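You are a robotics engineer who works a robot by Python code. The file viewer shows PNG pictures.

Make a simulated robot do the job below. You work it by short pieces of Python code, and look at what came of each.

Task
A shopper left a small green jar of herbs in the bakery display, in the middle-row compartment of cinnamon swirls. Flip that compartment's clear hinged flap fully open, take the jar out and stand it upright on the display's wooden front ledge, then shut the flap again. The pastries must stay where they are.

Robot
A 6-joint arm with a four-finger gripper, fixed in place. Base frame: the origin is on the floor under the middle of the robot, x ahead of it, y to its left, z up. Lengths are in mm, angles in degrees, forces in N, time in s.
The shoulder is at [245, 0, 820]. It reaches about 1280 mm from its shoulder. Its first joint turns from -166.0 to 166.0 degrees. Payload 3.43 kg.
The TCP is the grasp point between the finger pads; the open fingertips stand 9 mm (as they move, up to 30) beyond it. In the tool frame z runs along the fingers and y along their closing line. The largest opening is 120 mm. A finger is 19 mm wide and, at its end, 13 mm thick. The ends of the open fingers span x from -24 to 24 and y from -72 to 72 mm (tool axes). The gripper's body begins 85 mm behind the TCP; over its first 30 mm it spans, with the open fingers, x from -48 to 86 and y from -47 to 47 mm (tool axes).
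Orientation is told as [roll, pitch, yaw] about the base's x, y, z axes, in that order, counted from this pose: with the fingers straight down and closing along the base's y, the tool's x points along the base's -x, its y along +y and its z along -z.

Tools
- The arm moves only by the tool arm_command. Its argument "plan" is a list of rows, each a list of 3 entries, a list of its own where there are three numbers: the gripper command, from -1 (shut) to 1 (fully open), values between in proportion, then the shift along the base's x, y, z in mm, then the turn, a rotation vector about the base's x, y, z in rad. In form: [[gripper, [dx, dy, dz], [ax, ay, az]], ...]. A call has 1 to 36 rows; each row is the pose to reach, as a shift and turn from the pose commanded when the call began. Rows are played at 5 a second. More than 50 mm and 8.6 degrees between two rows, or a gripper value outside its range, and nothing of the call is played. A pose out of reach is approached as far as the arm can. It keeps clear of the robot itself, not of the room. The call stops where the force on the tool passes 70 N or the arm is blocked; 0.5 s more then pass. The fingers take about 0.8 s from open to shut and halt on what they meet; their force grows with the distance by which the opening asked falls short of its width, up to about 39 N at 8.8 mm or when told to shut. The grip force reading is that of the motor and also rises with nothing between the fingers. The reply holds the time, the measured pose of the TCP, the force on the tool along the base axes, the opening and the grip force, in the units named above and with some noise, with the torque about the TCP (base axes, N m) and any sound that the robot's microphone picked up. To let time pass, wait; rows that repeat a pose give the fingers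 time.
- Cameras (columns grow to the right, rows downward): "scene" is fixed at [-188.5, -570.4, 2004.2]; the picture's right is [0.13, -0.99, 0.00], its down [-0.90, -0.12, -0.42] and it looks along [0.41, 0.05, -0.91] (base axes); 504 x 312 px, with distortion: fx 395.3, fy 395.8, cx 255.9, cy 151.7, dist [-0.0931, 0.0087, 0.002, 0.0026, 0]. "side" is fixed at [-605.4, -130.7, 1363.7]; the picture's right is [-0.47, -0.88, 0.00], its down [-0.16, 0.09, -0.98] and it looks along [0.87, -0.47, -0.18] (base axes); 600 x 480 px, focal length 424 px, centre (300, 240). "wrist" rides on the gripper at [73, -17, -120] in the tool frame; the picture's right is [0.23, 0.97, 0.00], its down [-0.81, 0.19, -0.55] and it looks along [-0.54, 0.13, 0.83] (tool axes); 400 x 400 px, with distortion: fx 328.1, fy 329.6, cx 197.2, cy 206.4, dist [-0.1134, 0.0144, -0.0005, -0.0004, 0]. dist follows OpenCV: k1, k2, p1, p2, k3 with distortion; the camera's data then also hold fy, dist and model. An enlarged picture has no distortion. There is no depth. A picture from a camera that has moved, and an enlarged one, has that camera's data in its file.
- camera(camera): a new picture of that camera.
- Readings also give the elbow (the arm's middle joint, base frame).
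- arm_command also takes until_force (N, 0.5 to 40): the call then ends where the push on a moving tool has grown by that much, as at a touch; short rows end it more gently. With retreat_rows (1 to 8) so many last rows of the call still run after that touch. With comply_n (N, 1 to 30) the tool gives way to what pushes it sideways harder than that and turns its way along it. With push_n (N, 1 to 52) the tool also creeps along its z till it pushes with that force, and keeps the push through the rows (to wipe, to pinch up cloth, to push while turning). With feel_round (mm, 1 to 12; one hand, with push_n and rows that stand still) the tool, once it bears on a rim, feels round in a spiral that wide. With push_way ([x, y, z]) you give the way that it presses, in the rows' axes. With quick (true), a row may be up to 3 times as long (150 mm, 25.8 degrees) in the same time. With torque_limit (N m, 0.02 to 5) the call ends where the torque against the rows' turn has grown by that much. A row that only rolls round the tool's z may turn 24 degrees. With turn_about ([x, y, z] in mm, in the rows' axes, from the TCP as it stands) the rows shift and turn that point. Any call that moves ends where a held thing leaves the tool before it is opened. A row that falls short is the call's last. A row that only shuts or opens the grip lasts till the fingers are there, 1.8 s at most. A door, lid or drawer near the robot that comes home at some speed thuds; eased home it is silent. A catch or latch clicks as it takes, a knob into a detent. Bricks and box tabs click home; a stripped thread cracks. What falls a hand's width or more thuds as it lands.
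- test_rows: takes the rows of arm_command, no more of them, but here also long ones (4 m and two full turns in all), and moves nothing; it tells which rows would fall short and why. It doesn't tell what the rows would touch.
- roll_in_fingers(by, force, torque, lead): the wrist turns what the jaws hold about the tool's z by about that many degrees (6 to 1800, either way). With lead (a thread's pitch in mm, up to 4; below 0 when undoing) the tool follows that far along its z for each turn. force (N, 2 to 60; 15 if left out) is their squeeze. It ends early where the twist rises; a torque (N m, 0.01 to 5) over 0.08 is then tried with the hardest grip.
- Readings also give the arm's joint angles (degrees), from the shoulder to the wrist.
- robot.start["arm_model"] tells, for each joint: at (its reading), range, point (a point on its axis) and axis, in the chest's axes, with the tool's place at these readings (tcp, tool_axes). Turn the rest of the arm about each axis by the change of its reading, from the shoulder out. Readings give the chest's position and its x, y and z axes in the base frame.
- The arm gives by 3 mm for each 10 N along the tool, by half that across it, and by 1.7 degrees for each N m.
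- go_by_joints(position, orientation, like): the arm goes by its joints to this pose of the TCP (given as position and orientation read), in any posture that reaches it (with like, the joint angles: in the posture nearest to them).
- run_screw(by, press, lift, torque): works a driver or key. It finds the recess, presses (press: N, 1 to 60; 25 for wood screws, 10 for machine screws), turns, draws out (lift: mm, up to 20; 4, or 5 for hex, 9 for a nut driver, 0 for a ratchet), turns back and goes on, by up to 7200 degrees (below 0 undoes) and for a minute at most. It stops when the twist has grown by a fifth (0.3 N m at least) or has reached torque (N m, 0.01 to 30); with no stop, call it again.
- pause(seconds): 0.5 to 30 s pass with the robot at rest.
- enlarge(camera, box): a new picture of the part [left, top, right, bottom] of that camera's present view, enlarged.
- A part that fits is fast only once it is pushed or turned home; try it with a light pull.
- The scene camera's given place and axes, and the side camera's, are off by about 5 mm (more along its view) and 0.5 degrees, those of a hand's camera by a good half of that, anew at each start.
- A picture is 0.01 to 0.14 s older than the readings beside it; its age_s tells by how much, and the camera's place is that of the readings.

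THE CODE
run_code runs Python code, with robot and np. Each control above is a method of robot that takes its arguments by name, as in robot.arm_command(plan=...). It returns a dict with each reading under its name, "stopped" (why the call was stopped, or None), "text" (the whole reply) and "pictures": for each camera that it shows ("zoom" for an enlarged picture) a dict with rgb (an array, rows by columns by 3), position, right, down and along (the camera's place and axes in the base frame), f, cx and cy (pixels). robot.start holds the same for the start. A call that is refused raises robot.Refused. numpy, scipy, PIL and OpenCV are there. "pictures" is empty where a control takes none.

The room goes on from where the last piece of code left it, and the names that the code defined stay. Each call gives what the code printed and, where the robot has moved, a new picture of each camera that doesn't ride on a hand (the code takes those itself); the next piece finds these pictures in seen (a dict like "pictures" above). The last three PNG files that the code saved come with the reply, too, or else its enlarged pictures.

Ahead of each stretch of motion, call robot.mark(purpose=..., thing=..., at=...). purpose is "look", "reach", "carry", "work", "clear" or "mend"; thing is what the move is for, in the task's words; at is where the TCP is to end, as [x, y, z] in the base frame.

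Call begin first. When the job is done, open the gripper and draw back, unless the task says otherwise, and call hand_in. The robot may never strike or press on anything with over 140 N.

Request:
begin()

```text
The code runs in /workdir/runs/start0.
time: 0.0
position: [256.3, -365.1, 1438.8]
orientation: [-0.1, 0.1, -0.1]
ft_force: [0.3, 0.4, 0.4]
wrist_torque: [-0.04, 0.0, 0.04]
width: 119.4
gripper_force: 0.0
joint angles: [91.8, 2.2, 0.0, 33.6, 0.7, 89.9, -91.7]
elbow: [245.4, -18.2, 1319.6]
chest position: [256.1, 0.9, 817.0]
chest axes: [[0.9999, 0.0, -0.0132], [0.0, 1.0, 0.0], [0.0132, 0.0, 0.9999]]
at 0 s; pictures: scene, side
```

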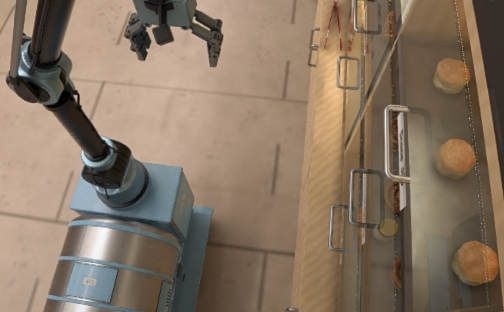

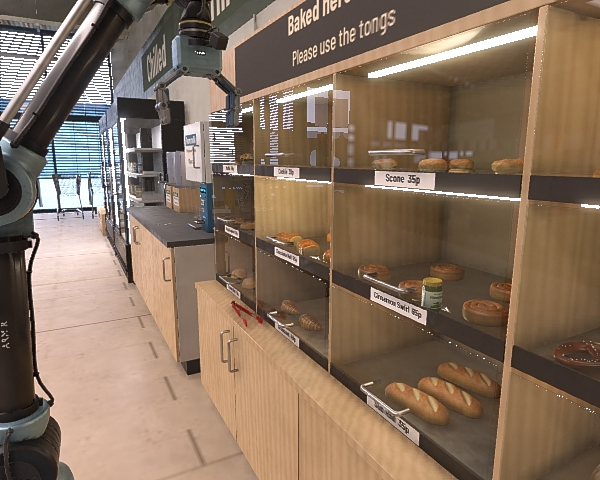

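```python
from PIL import Image
import json
print(robot.start.keys())
print(robot.start['arm_model'])
for k,v in robot.start['pictures'].items():
    print(k,{a:b for a,b in v.items() if a!='rgb'})
def save(p,name): Image.fromarray(np.asarray(p['rgb']).astype('uint8')).save(name)
z1=robot.enlarge(camera='side',box=[320,170,540,350])
print(z1['text'],z1['pictures'].keys())
print({a:b for a,b in z1['pictures']['zoom'].items() if a!='rgb'}, z1['pictures']['zoom']['rgb'].shape)
z2=robot.enlarge(camera='scene',box=[280,130,504,312])
w=robot.camera(camera='wrist')
save(z1['pictures']['zoom'],'z1.png');save(z2['pictures']['zoom'],'z2.png');save(w['pictures']['wrist'],'w.png')
```

```text
dict_keys(['stopped', 'text', 'time', 'position', 'orientation', 'ft_force', 'wrist_torque', 'width', 'gripper_force', 'joint angles', 'elbow', 'chest position', 'chest axes', 'pictures', 'arm_model'])
{'at': [91.75, 2.25, 0.0, 33.61, 0.69, 89.87, -91.73], 'range': [[-164.0, 164.0], [-52.0, 84.0], [0.0, 0.0], [28.0, 167.0], [-164.0, 164.0], [-115.0, 115.0], [-172.0, 172.0]], 'point': [[-8.7, 0.0, -156.6], [-10.9, 0.0, 3.4], [-13.0, -5.8, 152.7], [-18.0, -19.5, 501.2], [-30.4, -263.9, 869.0], [-33.4, -363.9, 869.0], [-31.8, -364.1, 804.0]], 'axis': [[0.0132, 0.0, -0.9999], [0.0, 0.0, 0.0], [0.0, 0.0, 0.0], [0.0, 0.0, 0.0], [-0.0305, -0.9995, -0.0004], [0.9992, -0.0305, 0.0252], [0.0251, -0.0026, -0.9997]], 'slides': [False, False, False, False, False, False, False], 'tcp': [-27.3, -364.5, 626.0], 'tool_axes': [[-0.9997, 0.0003, -0.0251], [0.0004, 1.0, -0.0026], [0.0251, -0.0026, -0.9997]]}
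scene {'position': array([-188.5, -570.4, 2004.2]), 'right': array([ 0.1293, -0.9916,  0.    ]), 'down': array([-0.9009, -0.1175, -0.4179]), 'along': array([ 0.4144,  0.054 , -0.9085]), 'f': 395.3, 'cx': 255.9, 'cy': 151.7, 'fy': 395.8, 'dist': array([-0.0931,  0.0087,  0.002 ,  0.0026,  0.    ]), 'model': 'radial', 'age_s': 0.091}
wrist {'position': array([ 182.5, -382.2, 1559.1]), 'right': array([-0.2295,  0.9733, -0.0017]), 'down': array([0.8123, 0.1925, 0.5505]), 'along': array([ 0.5361,  0.1249, -0.8348]), 'f': 328.1, 'cx': 197.2, 'cy': 206.4, 'fy': 329.6, 'dist': array([-0.1134,  0.0144, -0.0005, -0.0004,  0.    ]), 'model': 'radial', 'age_s': 0.11}
side {'position': array([-605.4, -130.7, 1363.7]), 'right': array([-0.4743, -0.8804,  0.    ]), 'down': array([-0.1606,  0.0865, -0.9832]), 'along': array([ 0.8656, -0.4663, -0.1824]), 'f': 424.1, 'cx': 300.0, 'cy': 240.0, 'age_s': 0.089}
2.67 times; it has an f, cx and cy of its own dict_keys(['zoom'])
{'position': array([-605.4, -130.7, 1363.7]), 'right': array([-0.4743, -0.8804,  0.    ]), 'down': array([-0.1606,  0.0865, -0.9832]), 'along': array([ 0.8656, -0.4663, -0.1824]), 'f': 1131.0, 'cx': -46.7, 'cy': 186.7, 'age_s': 0.089} (480, 600, 3)
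at 0 s; pictures: z1.png, z2.png, w.png
```

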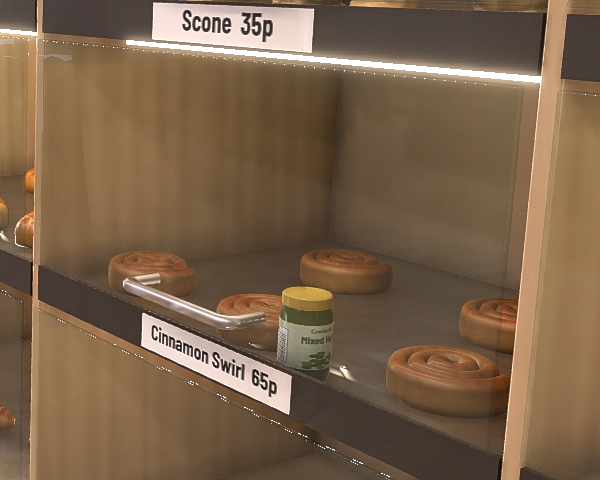

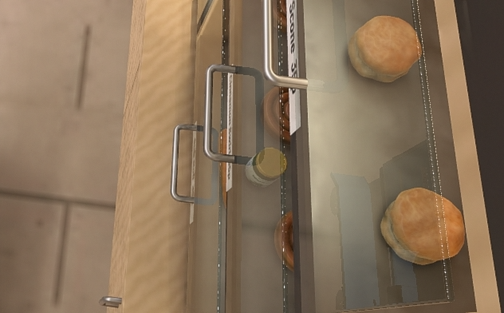

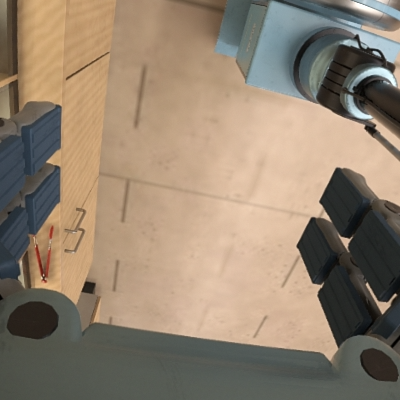

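```python
import cv2
def zoom(cam,box,name=None,scale=1):
    p=robot.enlarge(camera=cam,box=box)['pictures']['zoom']
    if name:
        im=Image.fromarray(np.asarray(p['rgb']).astype('uint8'))
        if scale!=1: im=im.resize((im.width*scale,im.height*scale),Image.BICUBIC)
        im.save(name)
    return p
def ray(p,u,v):
    if 'dist' in p:
        K=np.array([[p['f'],0,p['cx']],[0,p['fy'],p['cy']],[0,0,1]])
        x,y=cv2.undistortPoints(np.array([[[u,v]]],float),K,np.array(p['dist']))[0,0]
    else:
        x=(u-p['cx'])/p['f'];y=(v-p['cy'])/p.get('fy',p['f'])
    d=x*np.array(p['right'])+y*np.array(p['down'])+np.array(p['along'])
    return np.array(p['position'],float),d/np.linalg.norm(d)
def tri(*rs):
    A=np.zeros((3,3));b=np.zeros(3)
    for o,d in rs:
        M=np.eye(3)-np.outer(d,d);A+=M;b+=M@o
    X=np.linalg.solve(A,b)
    return X,[float(np.linalg.norm(np.cross(X-o,d))) for o,d in rs]
def proj(p,X):
    X=np.atleast_2d(np.array(X,float))-p['position']
    c=np.stack([X@p['right'],X@p['down'],X@p['along']],1)
    x=c[:,0]/c[:,2];y=c[:,1]/c[:,2]
    if 'dist' in p:
        k1,k2,p1,p2,k3=p['dist'];r2=x*x+y*y;k=1+k1*r2+k2*r2*r2+k3*r2**3
        x,y=x*k+2*p1*x*y+p2*(r2+2*x*x),y*k+p1*(r2+2*y*y)+2*p2*x*y
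    return np.stack([p['cx']+p['f']*x,p['cy']+p.get('fy',p['f'])*y],1)
def hit(r,n,c):
    o,d=r;n=np.array(n,float);return o+d*((c-n@o)/(n@d))
A=zoom('side',[355,250,455,330],'a.png',2)
B=zoom('scene',[315,160,435,250],'b.png',2)
C=zoom('side',[190,60,600,480],'c.png',2)
for p in (A,B,C): print(p['rgb'].shape,p['f'],p['cx'],p['cy'])
```

```text
(480, 600, 3) 2544.8 -330.0 -60.0
(313, 504, 3) 1346.0 -159.9 -28.3
(480, 600, 3) 484.7 257.1 205.7
at 0 s; pictures: a.png, b.png, c.png
```

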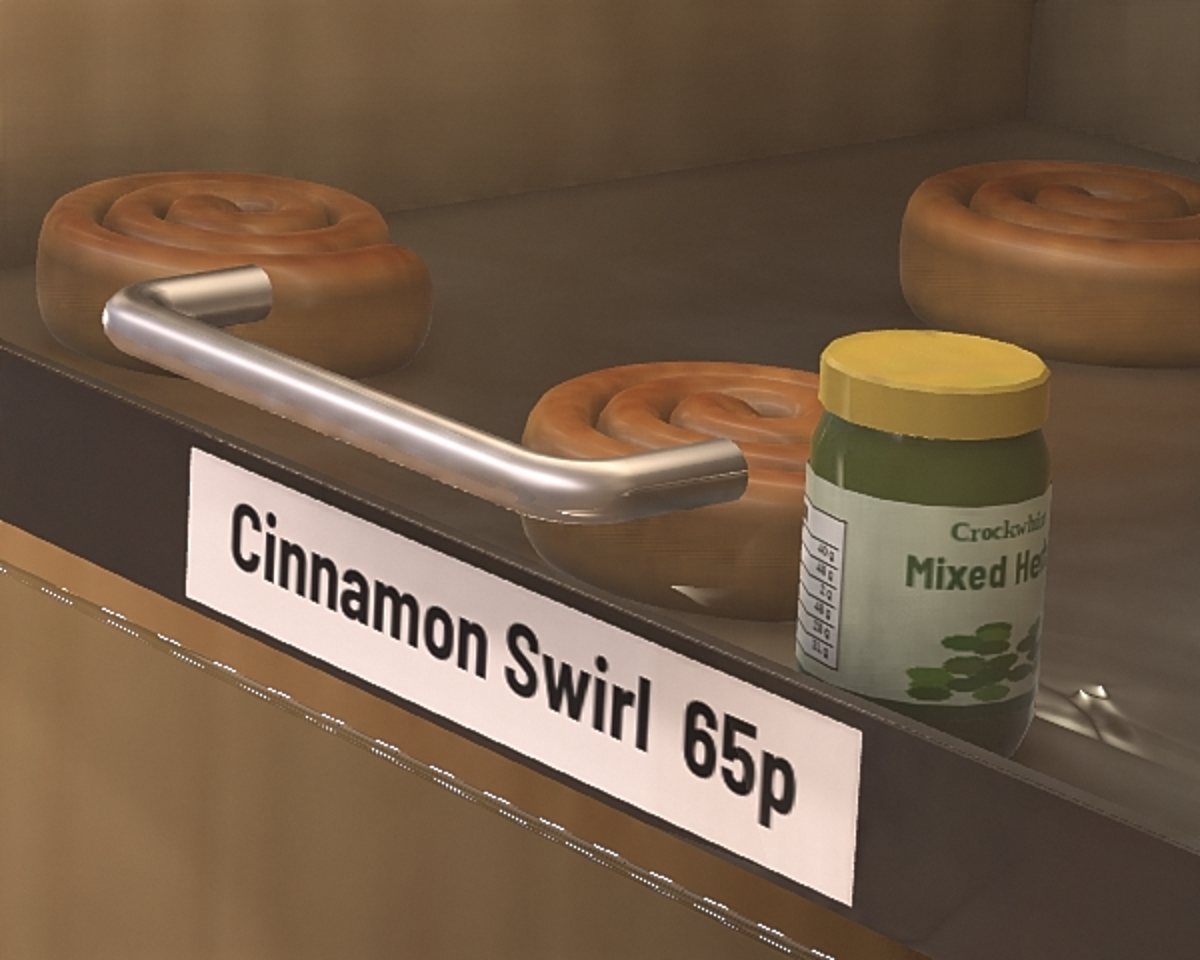

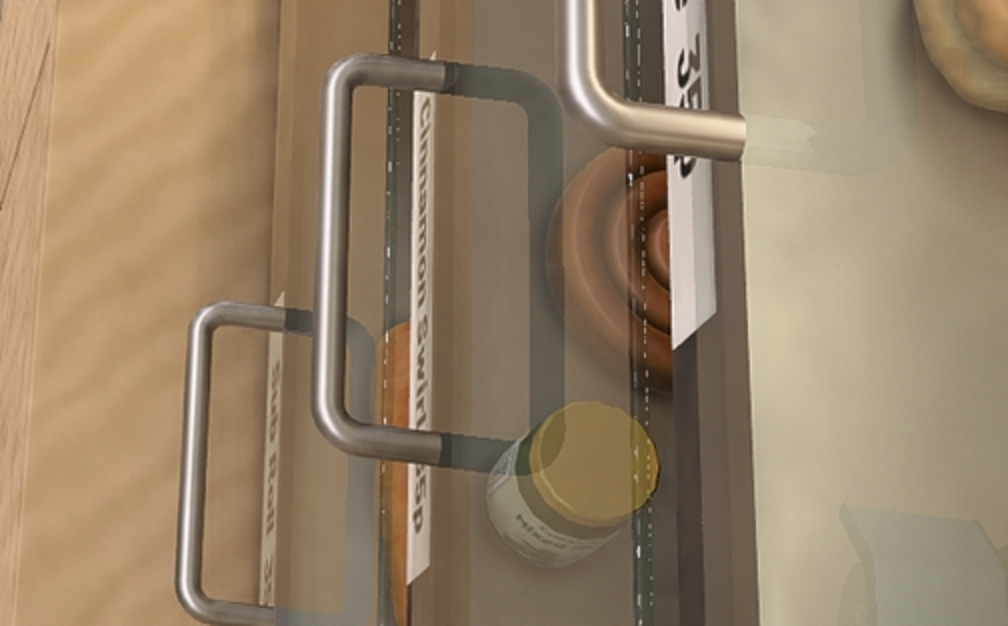

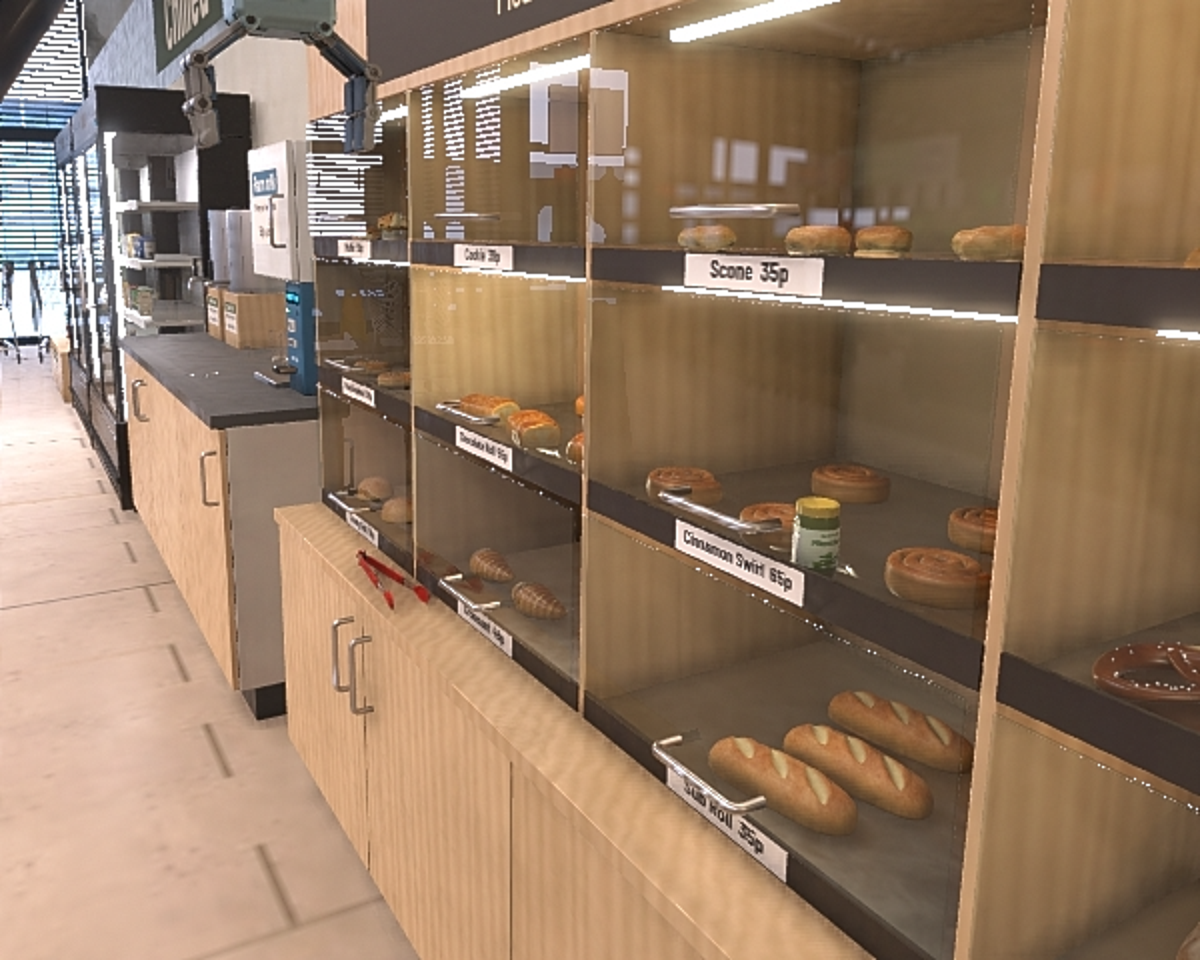

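```python
def T(a,b,pa=A,pb=B): 
    X,e=tri(ray(pa,a[0]/2,a[1]/2),ray(pb,b[0]/2,b[1]/2));return np.round(X,1),np.round(e,1)
print('far post end',T((266,292),(446,76)))
print('near post end',T((740,468),(441,449)))
print('far corner',T((120,315),(345,78)))
print('near corner',T((575,492),(338,432)))
print('lid top',T((935,358),(598,461)))
print('label near top',T((861,731),(428,568)))
print('label near bot',T((851,906),(407,585)))
print('label far top',T((191,447),(435,52)))
D=zoom('side',[470,160,570,240],'a.png',2)
E=zoom('side',[300,150,400,230],'b.png',2)
F=zoom('scene',[270,0,504,160],'c.png',2)
```

```text
far post end (array([ 217.8, -800.3, 1081.2]), array([3.2, 3.2]))
near post end (array([  77.3, -800.5, 1080.7]), array([3.1, 3.1]))
far corner (array([ 213.4, -761.5, 1082. ]), array([5.5, 5.5]))
near corner (array([  79.6, -763.9, 1080.6]), array([4.4, 4.4]))
lid top (array([  76.4, -849.4, 1095.7]), array([3.9, 3.9]))
label near top (array([  46.8, -806.3, 1037.6]), array([4.6, 4.6]))
label near bot (array([  47.8, -807.3, 1002.8]), array([4.6, 4.6]))
label far top (array([ 246.8, -805.9, 1038.4]), array([4.3, 4.3]))
at 0 s; pictures: a.png, b.png, c.png
```

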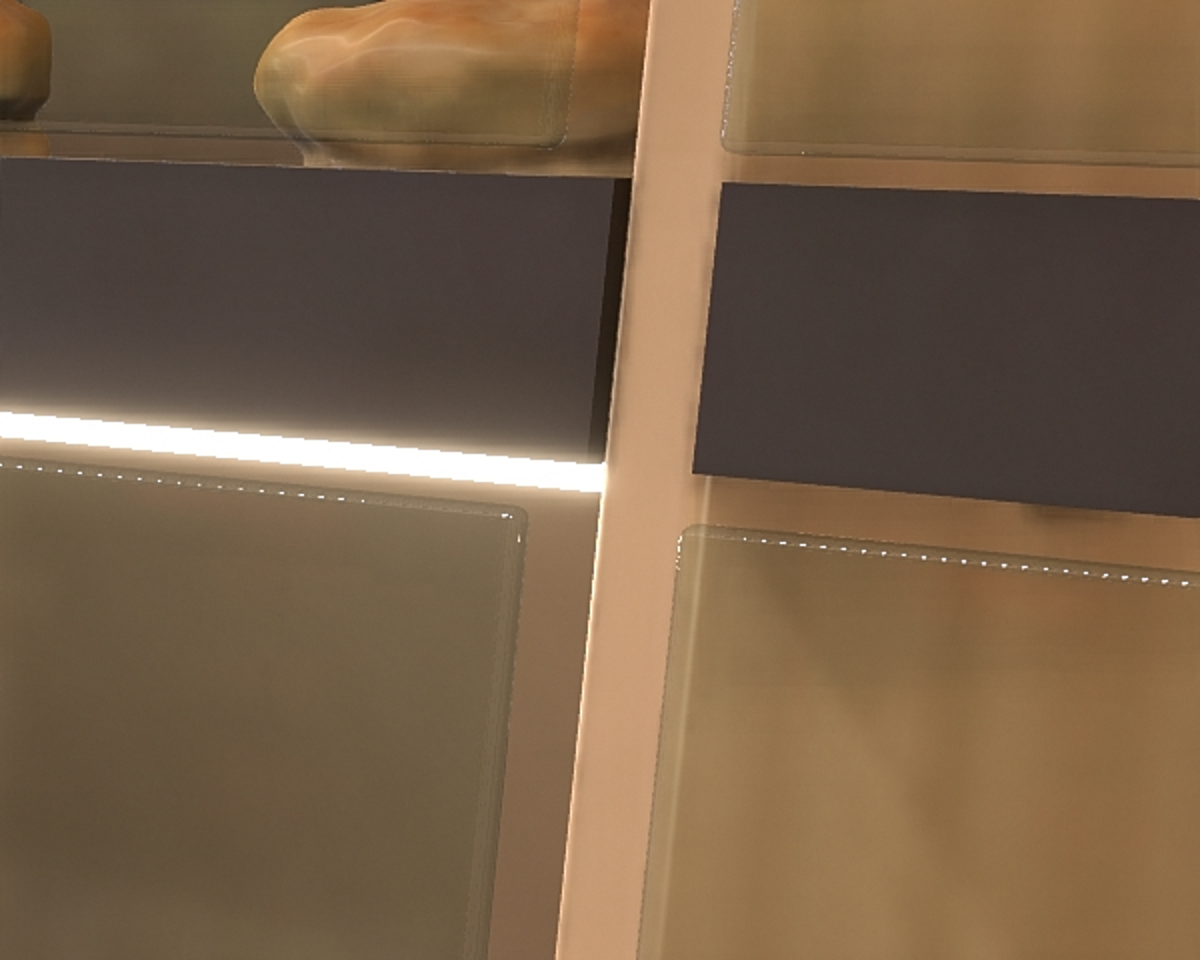

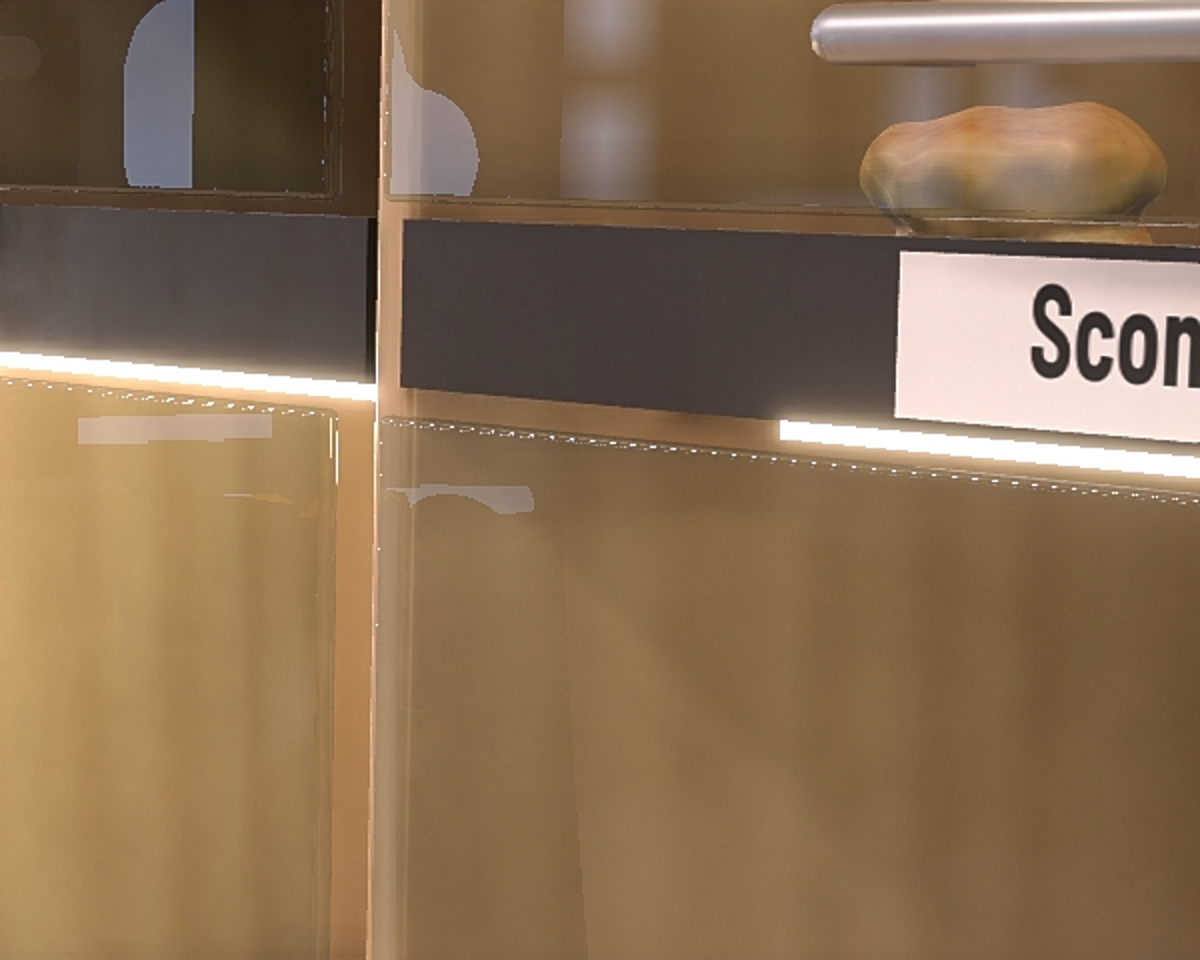

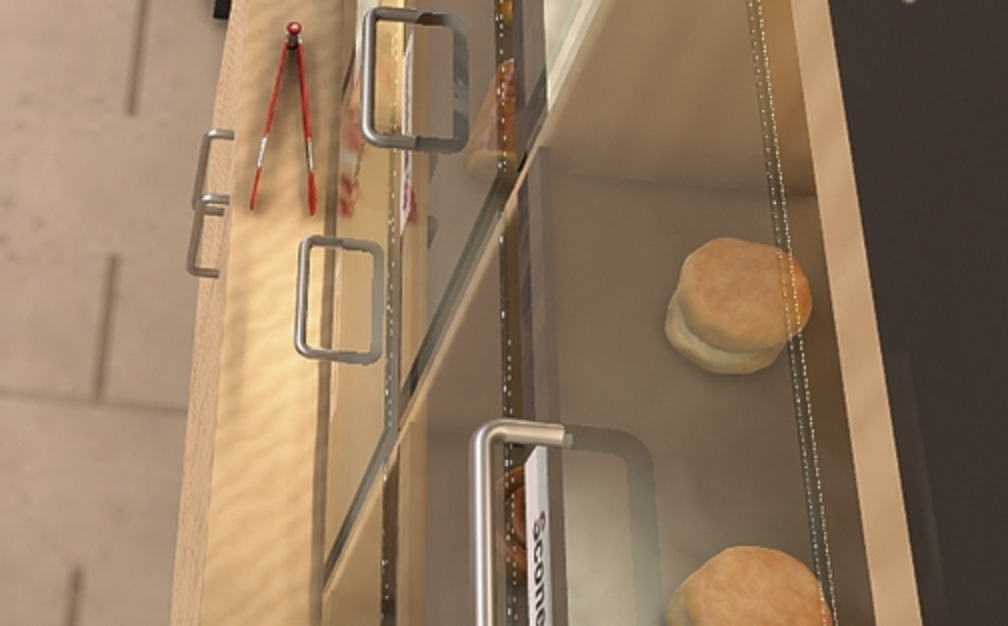

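```python
def H(p,u,v,n,c,s=2): return np.round(hit(ray(p,u/s,v/s),n,c),1)
Y=[0,1,0];Z=[0,0,1];X_=[1,0,0]
print('flap top near',H(D,522,510,Y,-801), 'top far',H(E,383,416,Y,-801))
print('upper flap bottom near',H(D,560,148,Y,-801), 'far',H(E,388,200,Y,-801))
print('strip top',H(D,612,178,Y,-807),H(E,404,220,Y,-807),'strip bottom',H(D,590,462,Y,-807),H(E,401,387,Y,-807))
print('divider',H(D,635,178,Y,-801),H(D,718,182,Y,-801))
print('upper handle',H(C,675,211,Y,-762),H(C,797,209,Y,-801))
print('lower handle',H(C,657,747,Y,-762),H(C,681,739,Y,-801),H(C,764,801,Y,-801))
print('low strip',H(C,586,695,Y,-807),H(C,586,718,Y,-807))
print('mid strip',H(C,590,481,Y,-807),H(C,590,510,Y,-807),H(C,980,643,Y,-807),H(C,978,690,Y,-807))
print('upper flap top',H(C,592,32,Y,-801))
print('lower handle near post',T((764,801),(274,613),C,B),T((681,739),(285,319),C,B))
print('upper handle near post',T((797,209),(744,137),C,B))
print('tongs',T((361,555),(294,30),C,F),T((392,606),(252,211),C,F),T((427,600),(313,214),C,F))
G=zoom('side',[190,260,350,388],'a.png',2)
I=zoom('side',[300,340,475,480],'b.png',2)
J=zoom('scene',[270,150,400,312],'c.png',2)
```

```text
flap top near [-136.9 -801.  1293.9] top far [ 443.3 -801.  1297. ]
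upper flap bottom near [-137.6 -801.  1345.3] far [ 442.4 -801.  1348.5]
strip top [-141.9 -807.  1341.1] [ 444.5 -807.  1343.7] strip bottom [-142.6 -807.  1301. ] [ 444.8 -807.  1303.8]
divider [-149.4 -801.  1341.4] [-161.8 -801.  1341.2]
upper handle [ 216.1 -762.  1384.6] [  82.6 -801.  1384.4]
lower handle [ 220.1 -762.   780.7] [ 225.7 -801.   777.6] [  85.7 -801.   775.7]
low strip [ 441.4 -807.   735.7] [ 440.5 -807.   701.9]
mid strip [ 439.2 -807.  1040.2] [ 438.2 -807.  1000.8] [-138.8 -807.  1038.8] [-140.9 -807.   999.2]
upper flap top [ 440.2 -801.  1601.4]
lower handle near post (array([  79.9, -802. ,  777.7]), array([4.7, 4.7])) (array([ 217.2, -800.9,  780.7]), array([5.2, 5.2]))
upper handle near post (array([  77.3, -798.1, 1384.2]), array([1.6, 1.6]))
tongs (array([1157.6, -741.7,  729.9]), array([6.5, 6.5])) (array([ 896.2, -707.5,  721.3]), array([8.4, 8.4])) (array([ 903.4, -775.4,  717.5]), array([7.4, 7.4]))
at 0 s; pictures: a.png, b.png, c.png
```

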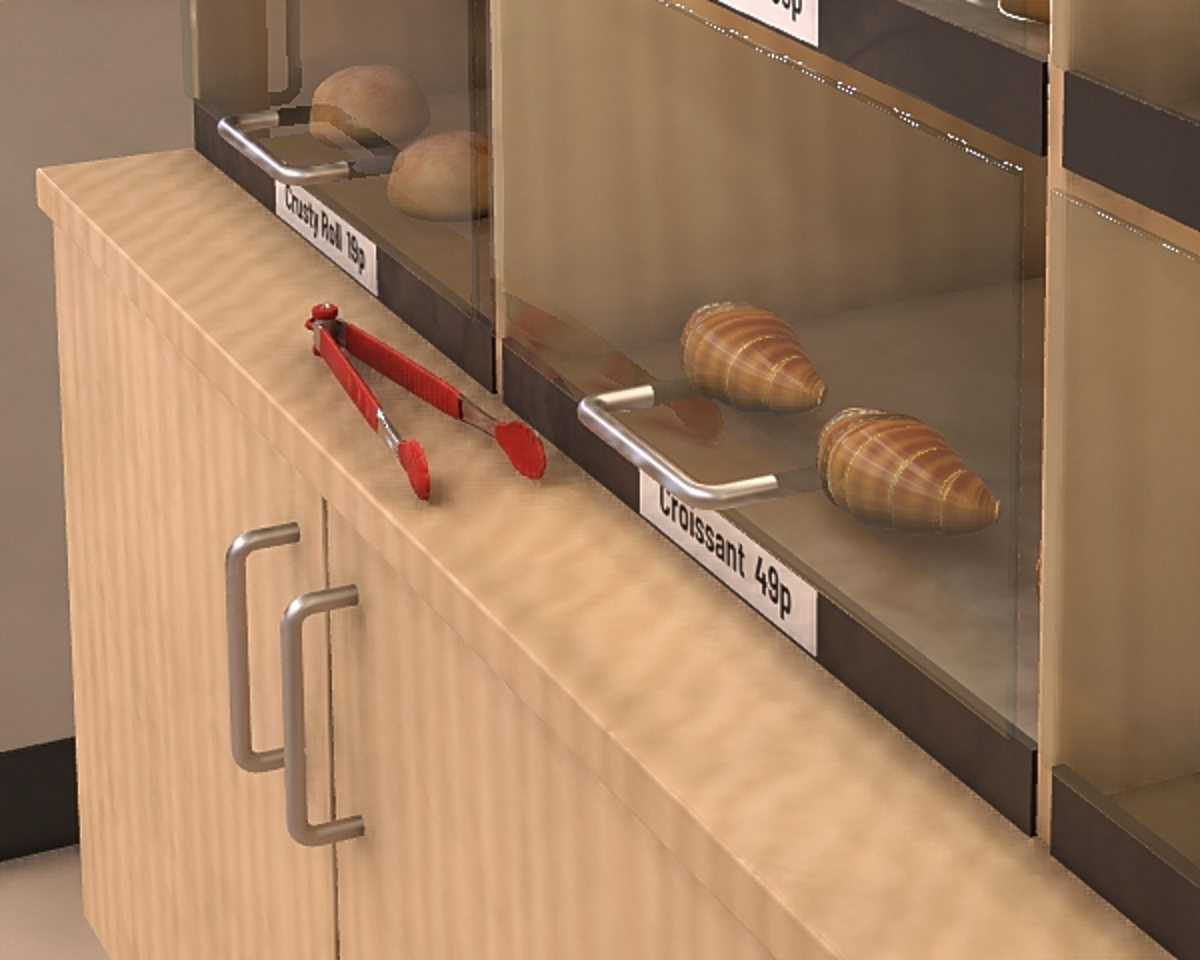

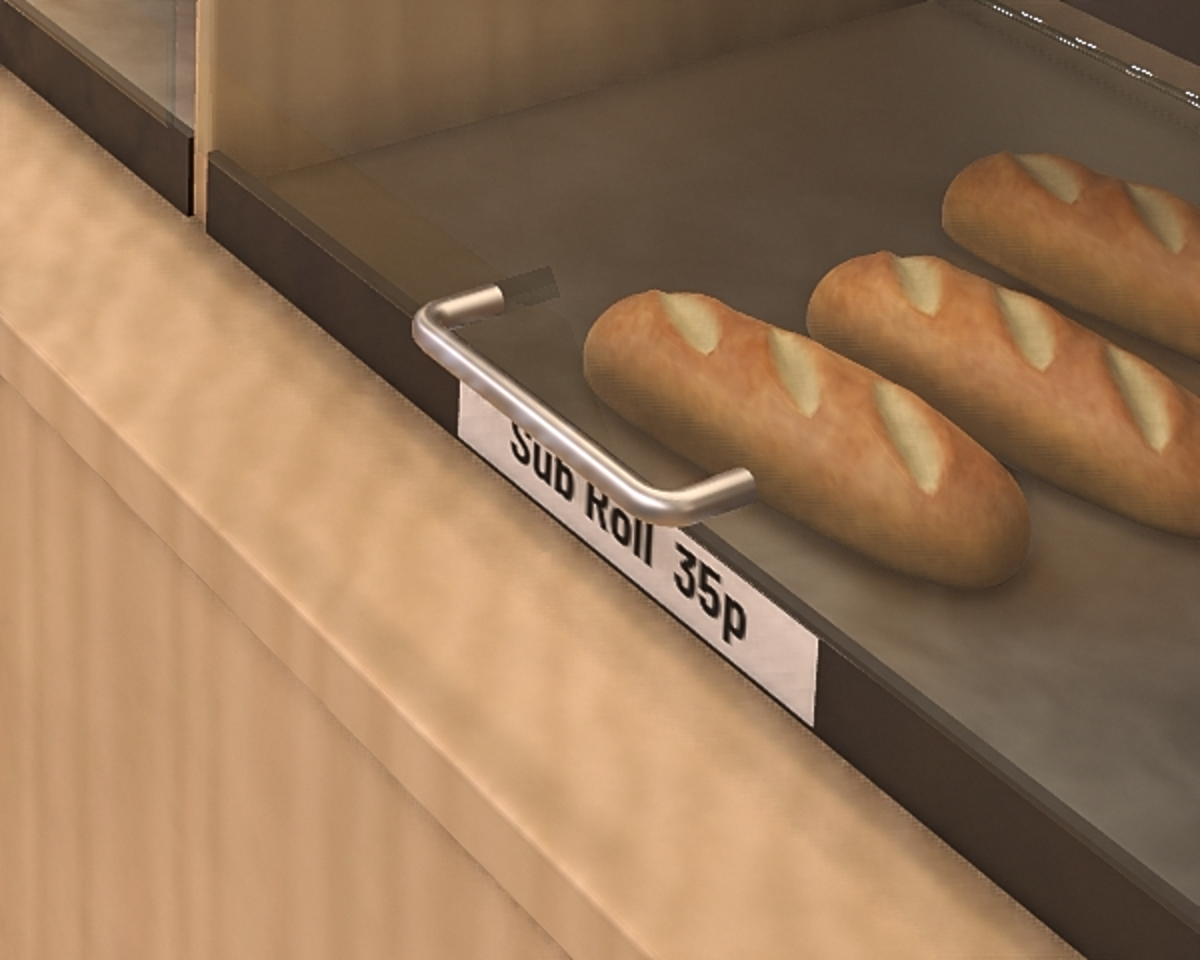

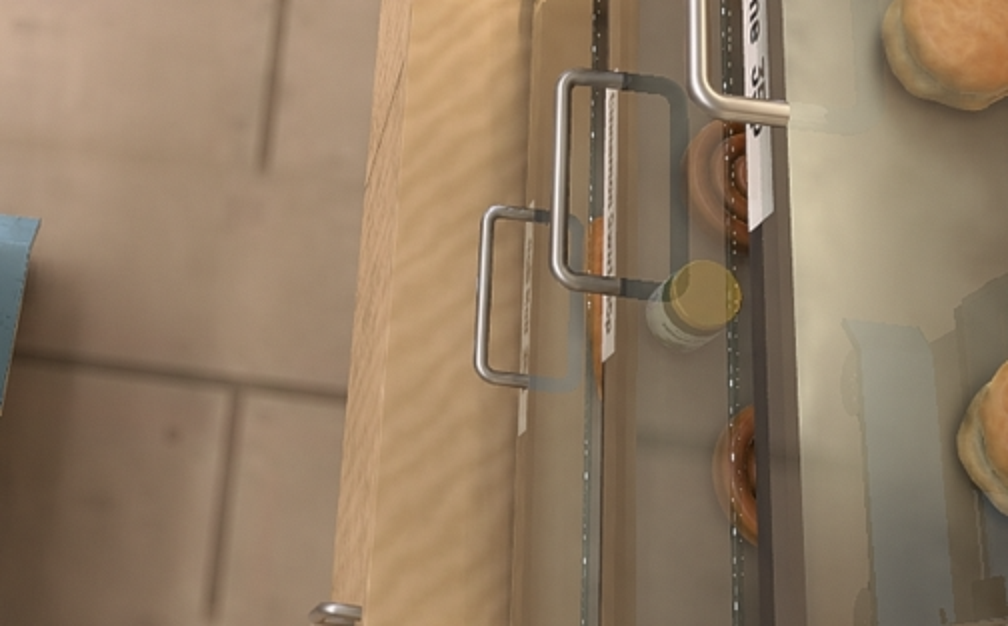

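```python
print('ledge front',H(I,0,318,Z,701),H(I,665,960,Z,701),H(J,412,0,Z,701),H(J,367,626,Z,701))
print('ledge back',H(I,207,232,Z,701),H(I,1085,960,Z,701))
print('low floor corner', H(I,265,178,X_,440))
from scipy.spatial.transform import Rotation as Rot
R0=np.diag([-1.,1,-1])
def Rof(o): return Rot.from_euler('xyz',o,degrees=True).as_matrix()@R0
def overlay(p,pts,name,scale=2,col=(0,255,0)):
    im=cv2.resize(np.asarray(p['rgb']).astype('uint8'),None,fx=scale,fy=scale,interpolation=cv2.INTER_CUBIC)
    for u,v in proj(p,pts):
        if abs(u)<5000 and abs(v)<5000: cv2.drawMarker(im,(int(round(u*scale)),int(round(v*scale))),col,cv2.MARKER_CROSS,9,1)
    Image.fromarray(im).save(name)
st=robot.start;P=np.array(st['position']);R=Rof(st['orientation'])
tips=np.array([P+R@np.array([x,y,9]) for x in(-24,-5,5,24) for y in(-72,-59.7,59.7,72)]+[P,P+R@[0,0,-85]])
K1=zoom('side',[130,0,290,128]);overlay(K1,tips,'a.png')
K2=zoom('scene',[110,0,240,80]);overlay(K2,tips,'b.png')
K3=zoom('side',[0,0,300,240],'c.png',2)
```

```text
ledge front [ 423.7 -685.1  701. ] [  -7.7 -685.7  701. ] [ 439.4 -695.2  701. ] [-122.5 -698.3  701. ]
ledge back [ 445.4 -805.5  701. ] [ -69.2 -799.7  701. ]
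low floor corner [ 440.  -833.5  723.5]
at 0 s; pictures: a.png, b.png, c.png
```

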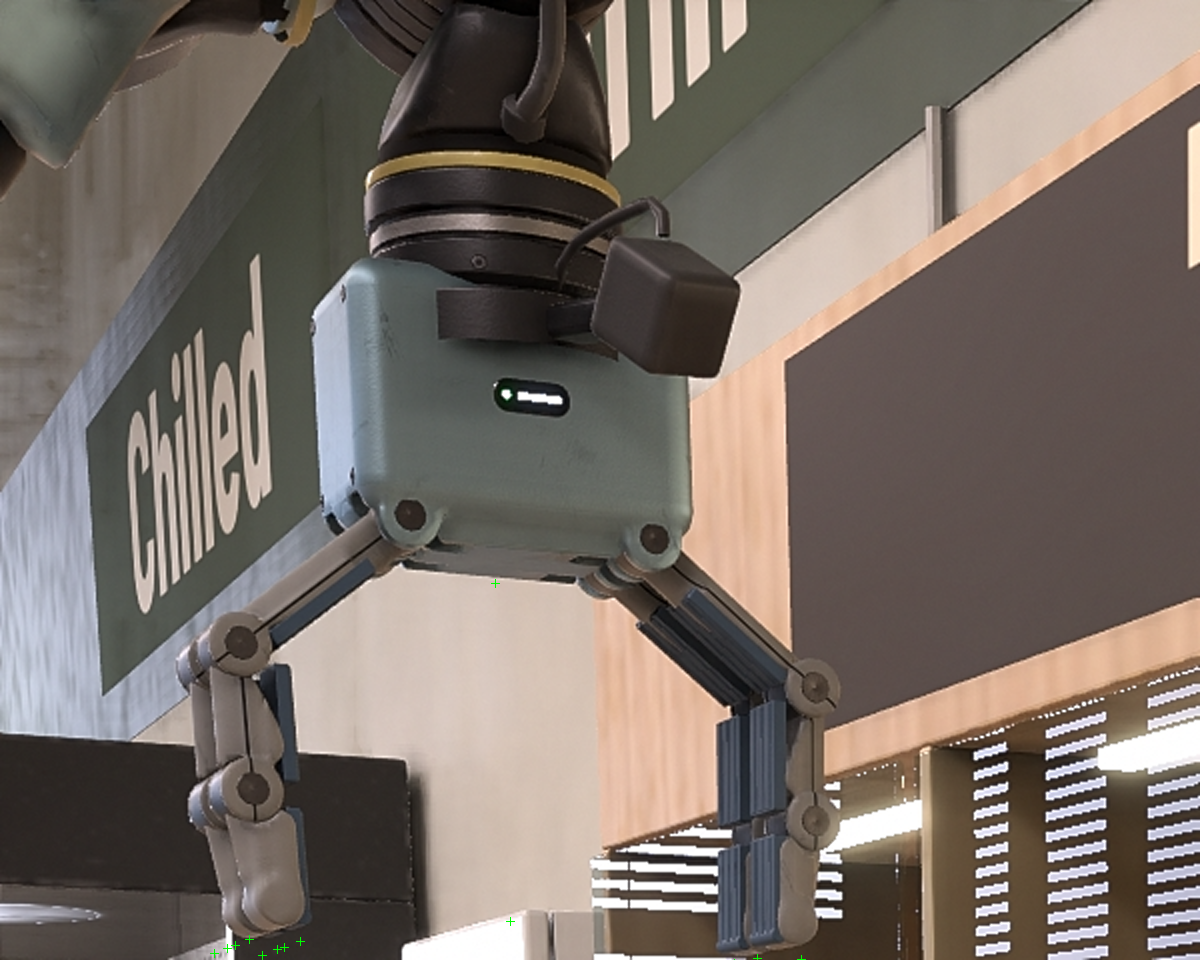

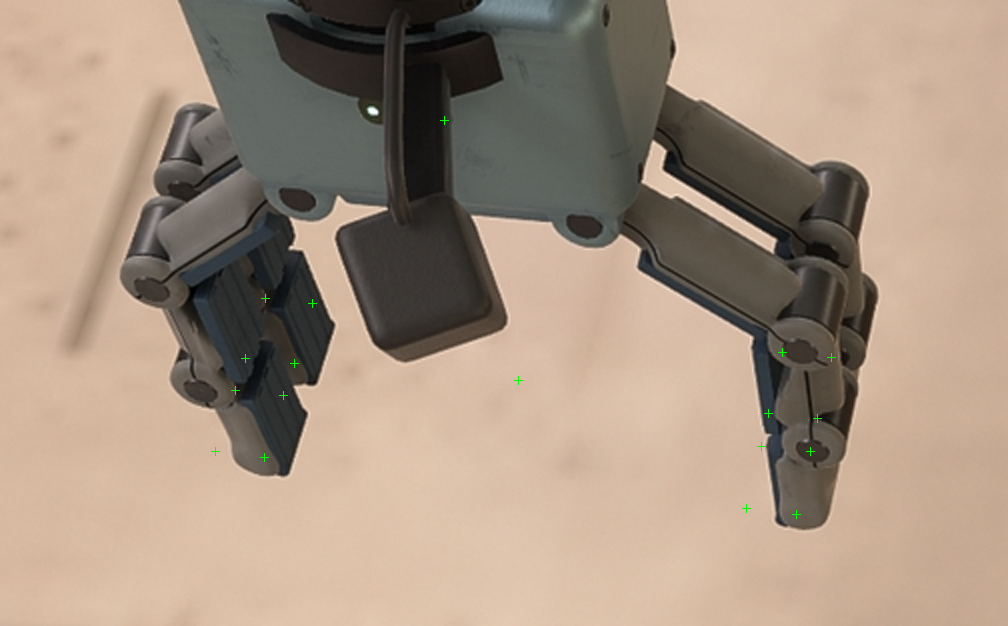

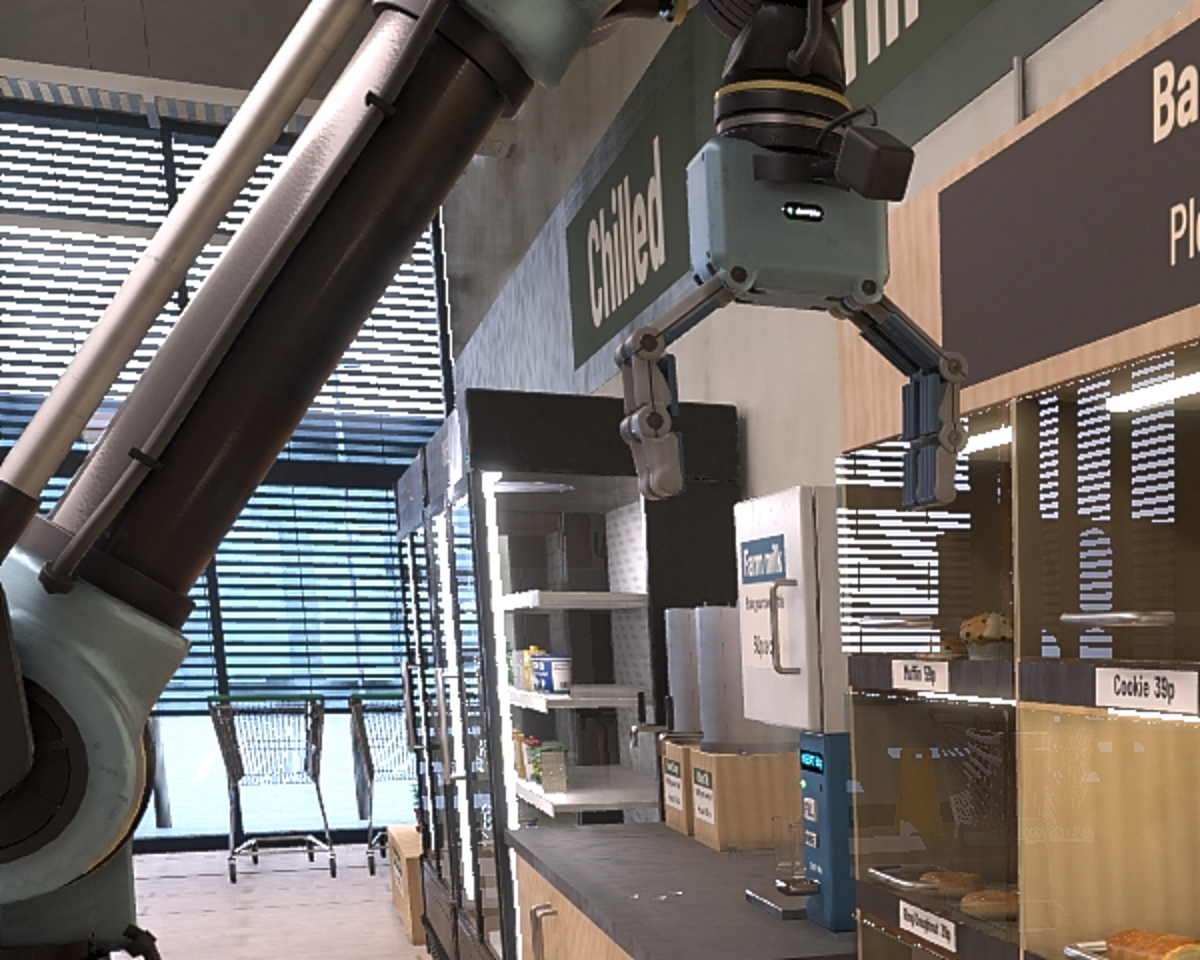

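```python
tips2=np.array([P+R@np.array([x,y,9]) for y in(59.7,-59.7) for x in(24,5,-5,-24)])
K1=zoom('side',[148,70,248,150]);overlay(K1,tips2,'a.png')
print(np.round(proj(K1,tips2)*2));print(np.round(proj(K2,tips2)*2))
W0=robot.camera(camera='wrist')['pictures']['wrist'];overlay(W0,tips2,'b.png',3)
print(np.round(proj(W0,tips2)*3))
```

```text
[[264. 666.]
 [239. 674.]
 [227. 679.]
 [203. 687.]
 [996. 692.]
 [959. 700.]
 [940. 704.]
 [905. 712.]]
[[264. 457.]
 [283. 395.]
 [294. 363.]
 [312. 303.]
 [746. 508.]
 [761. 446.]
 [768. 413.]
 [782. 352.]]
[[1015.  513.]
 [ 962.  616.]
 [ 936.  666.]
 [ 891.  751.]
 [ 201.  329.]
 [ 197.  456.]
 [ 196.  516.]
 [ 194.  619.]]
at 0 s; pictures: a.png, b.png
```

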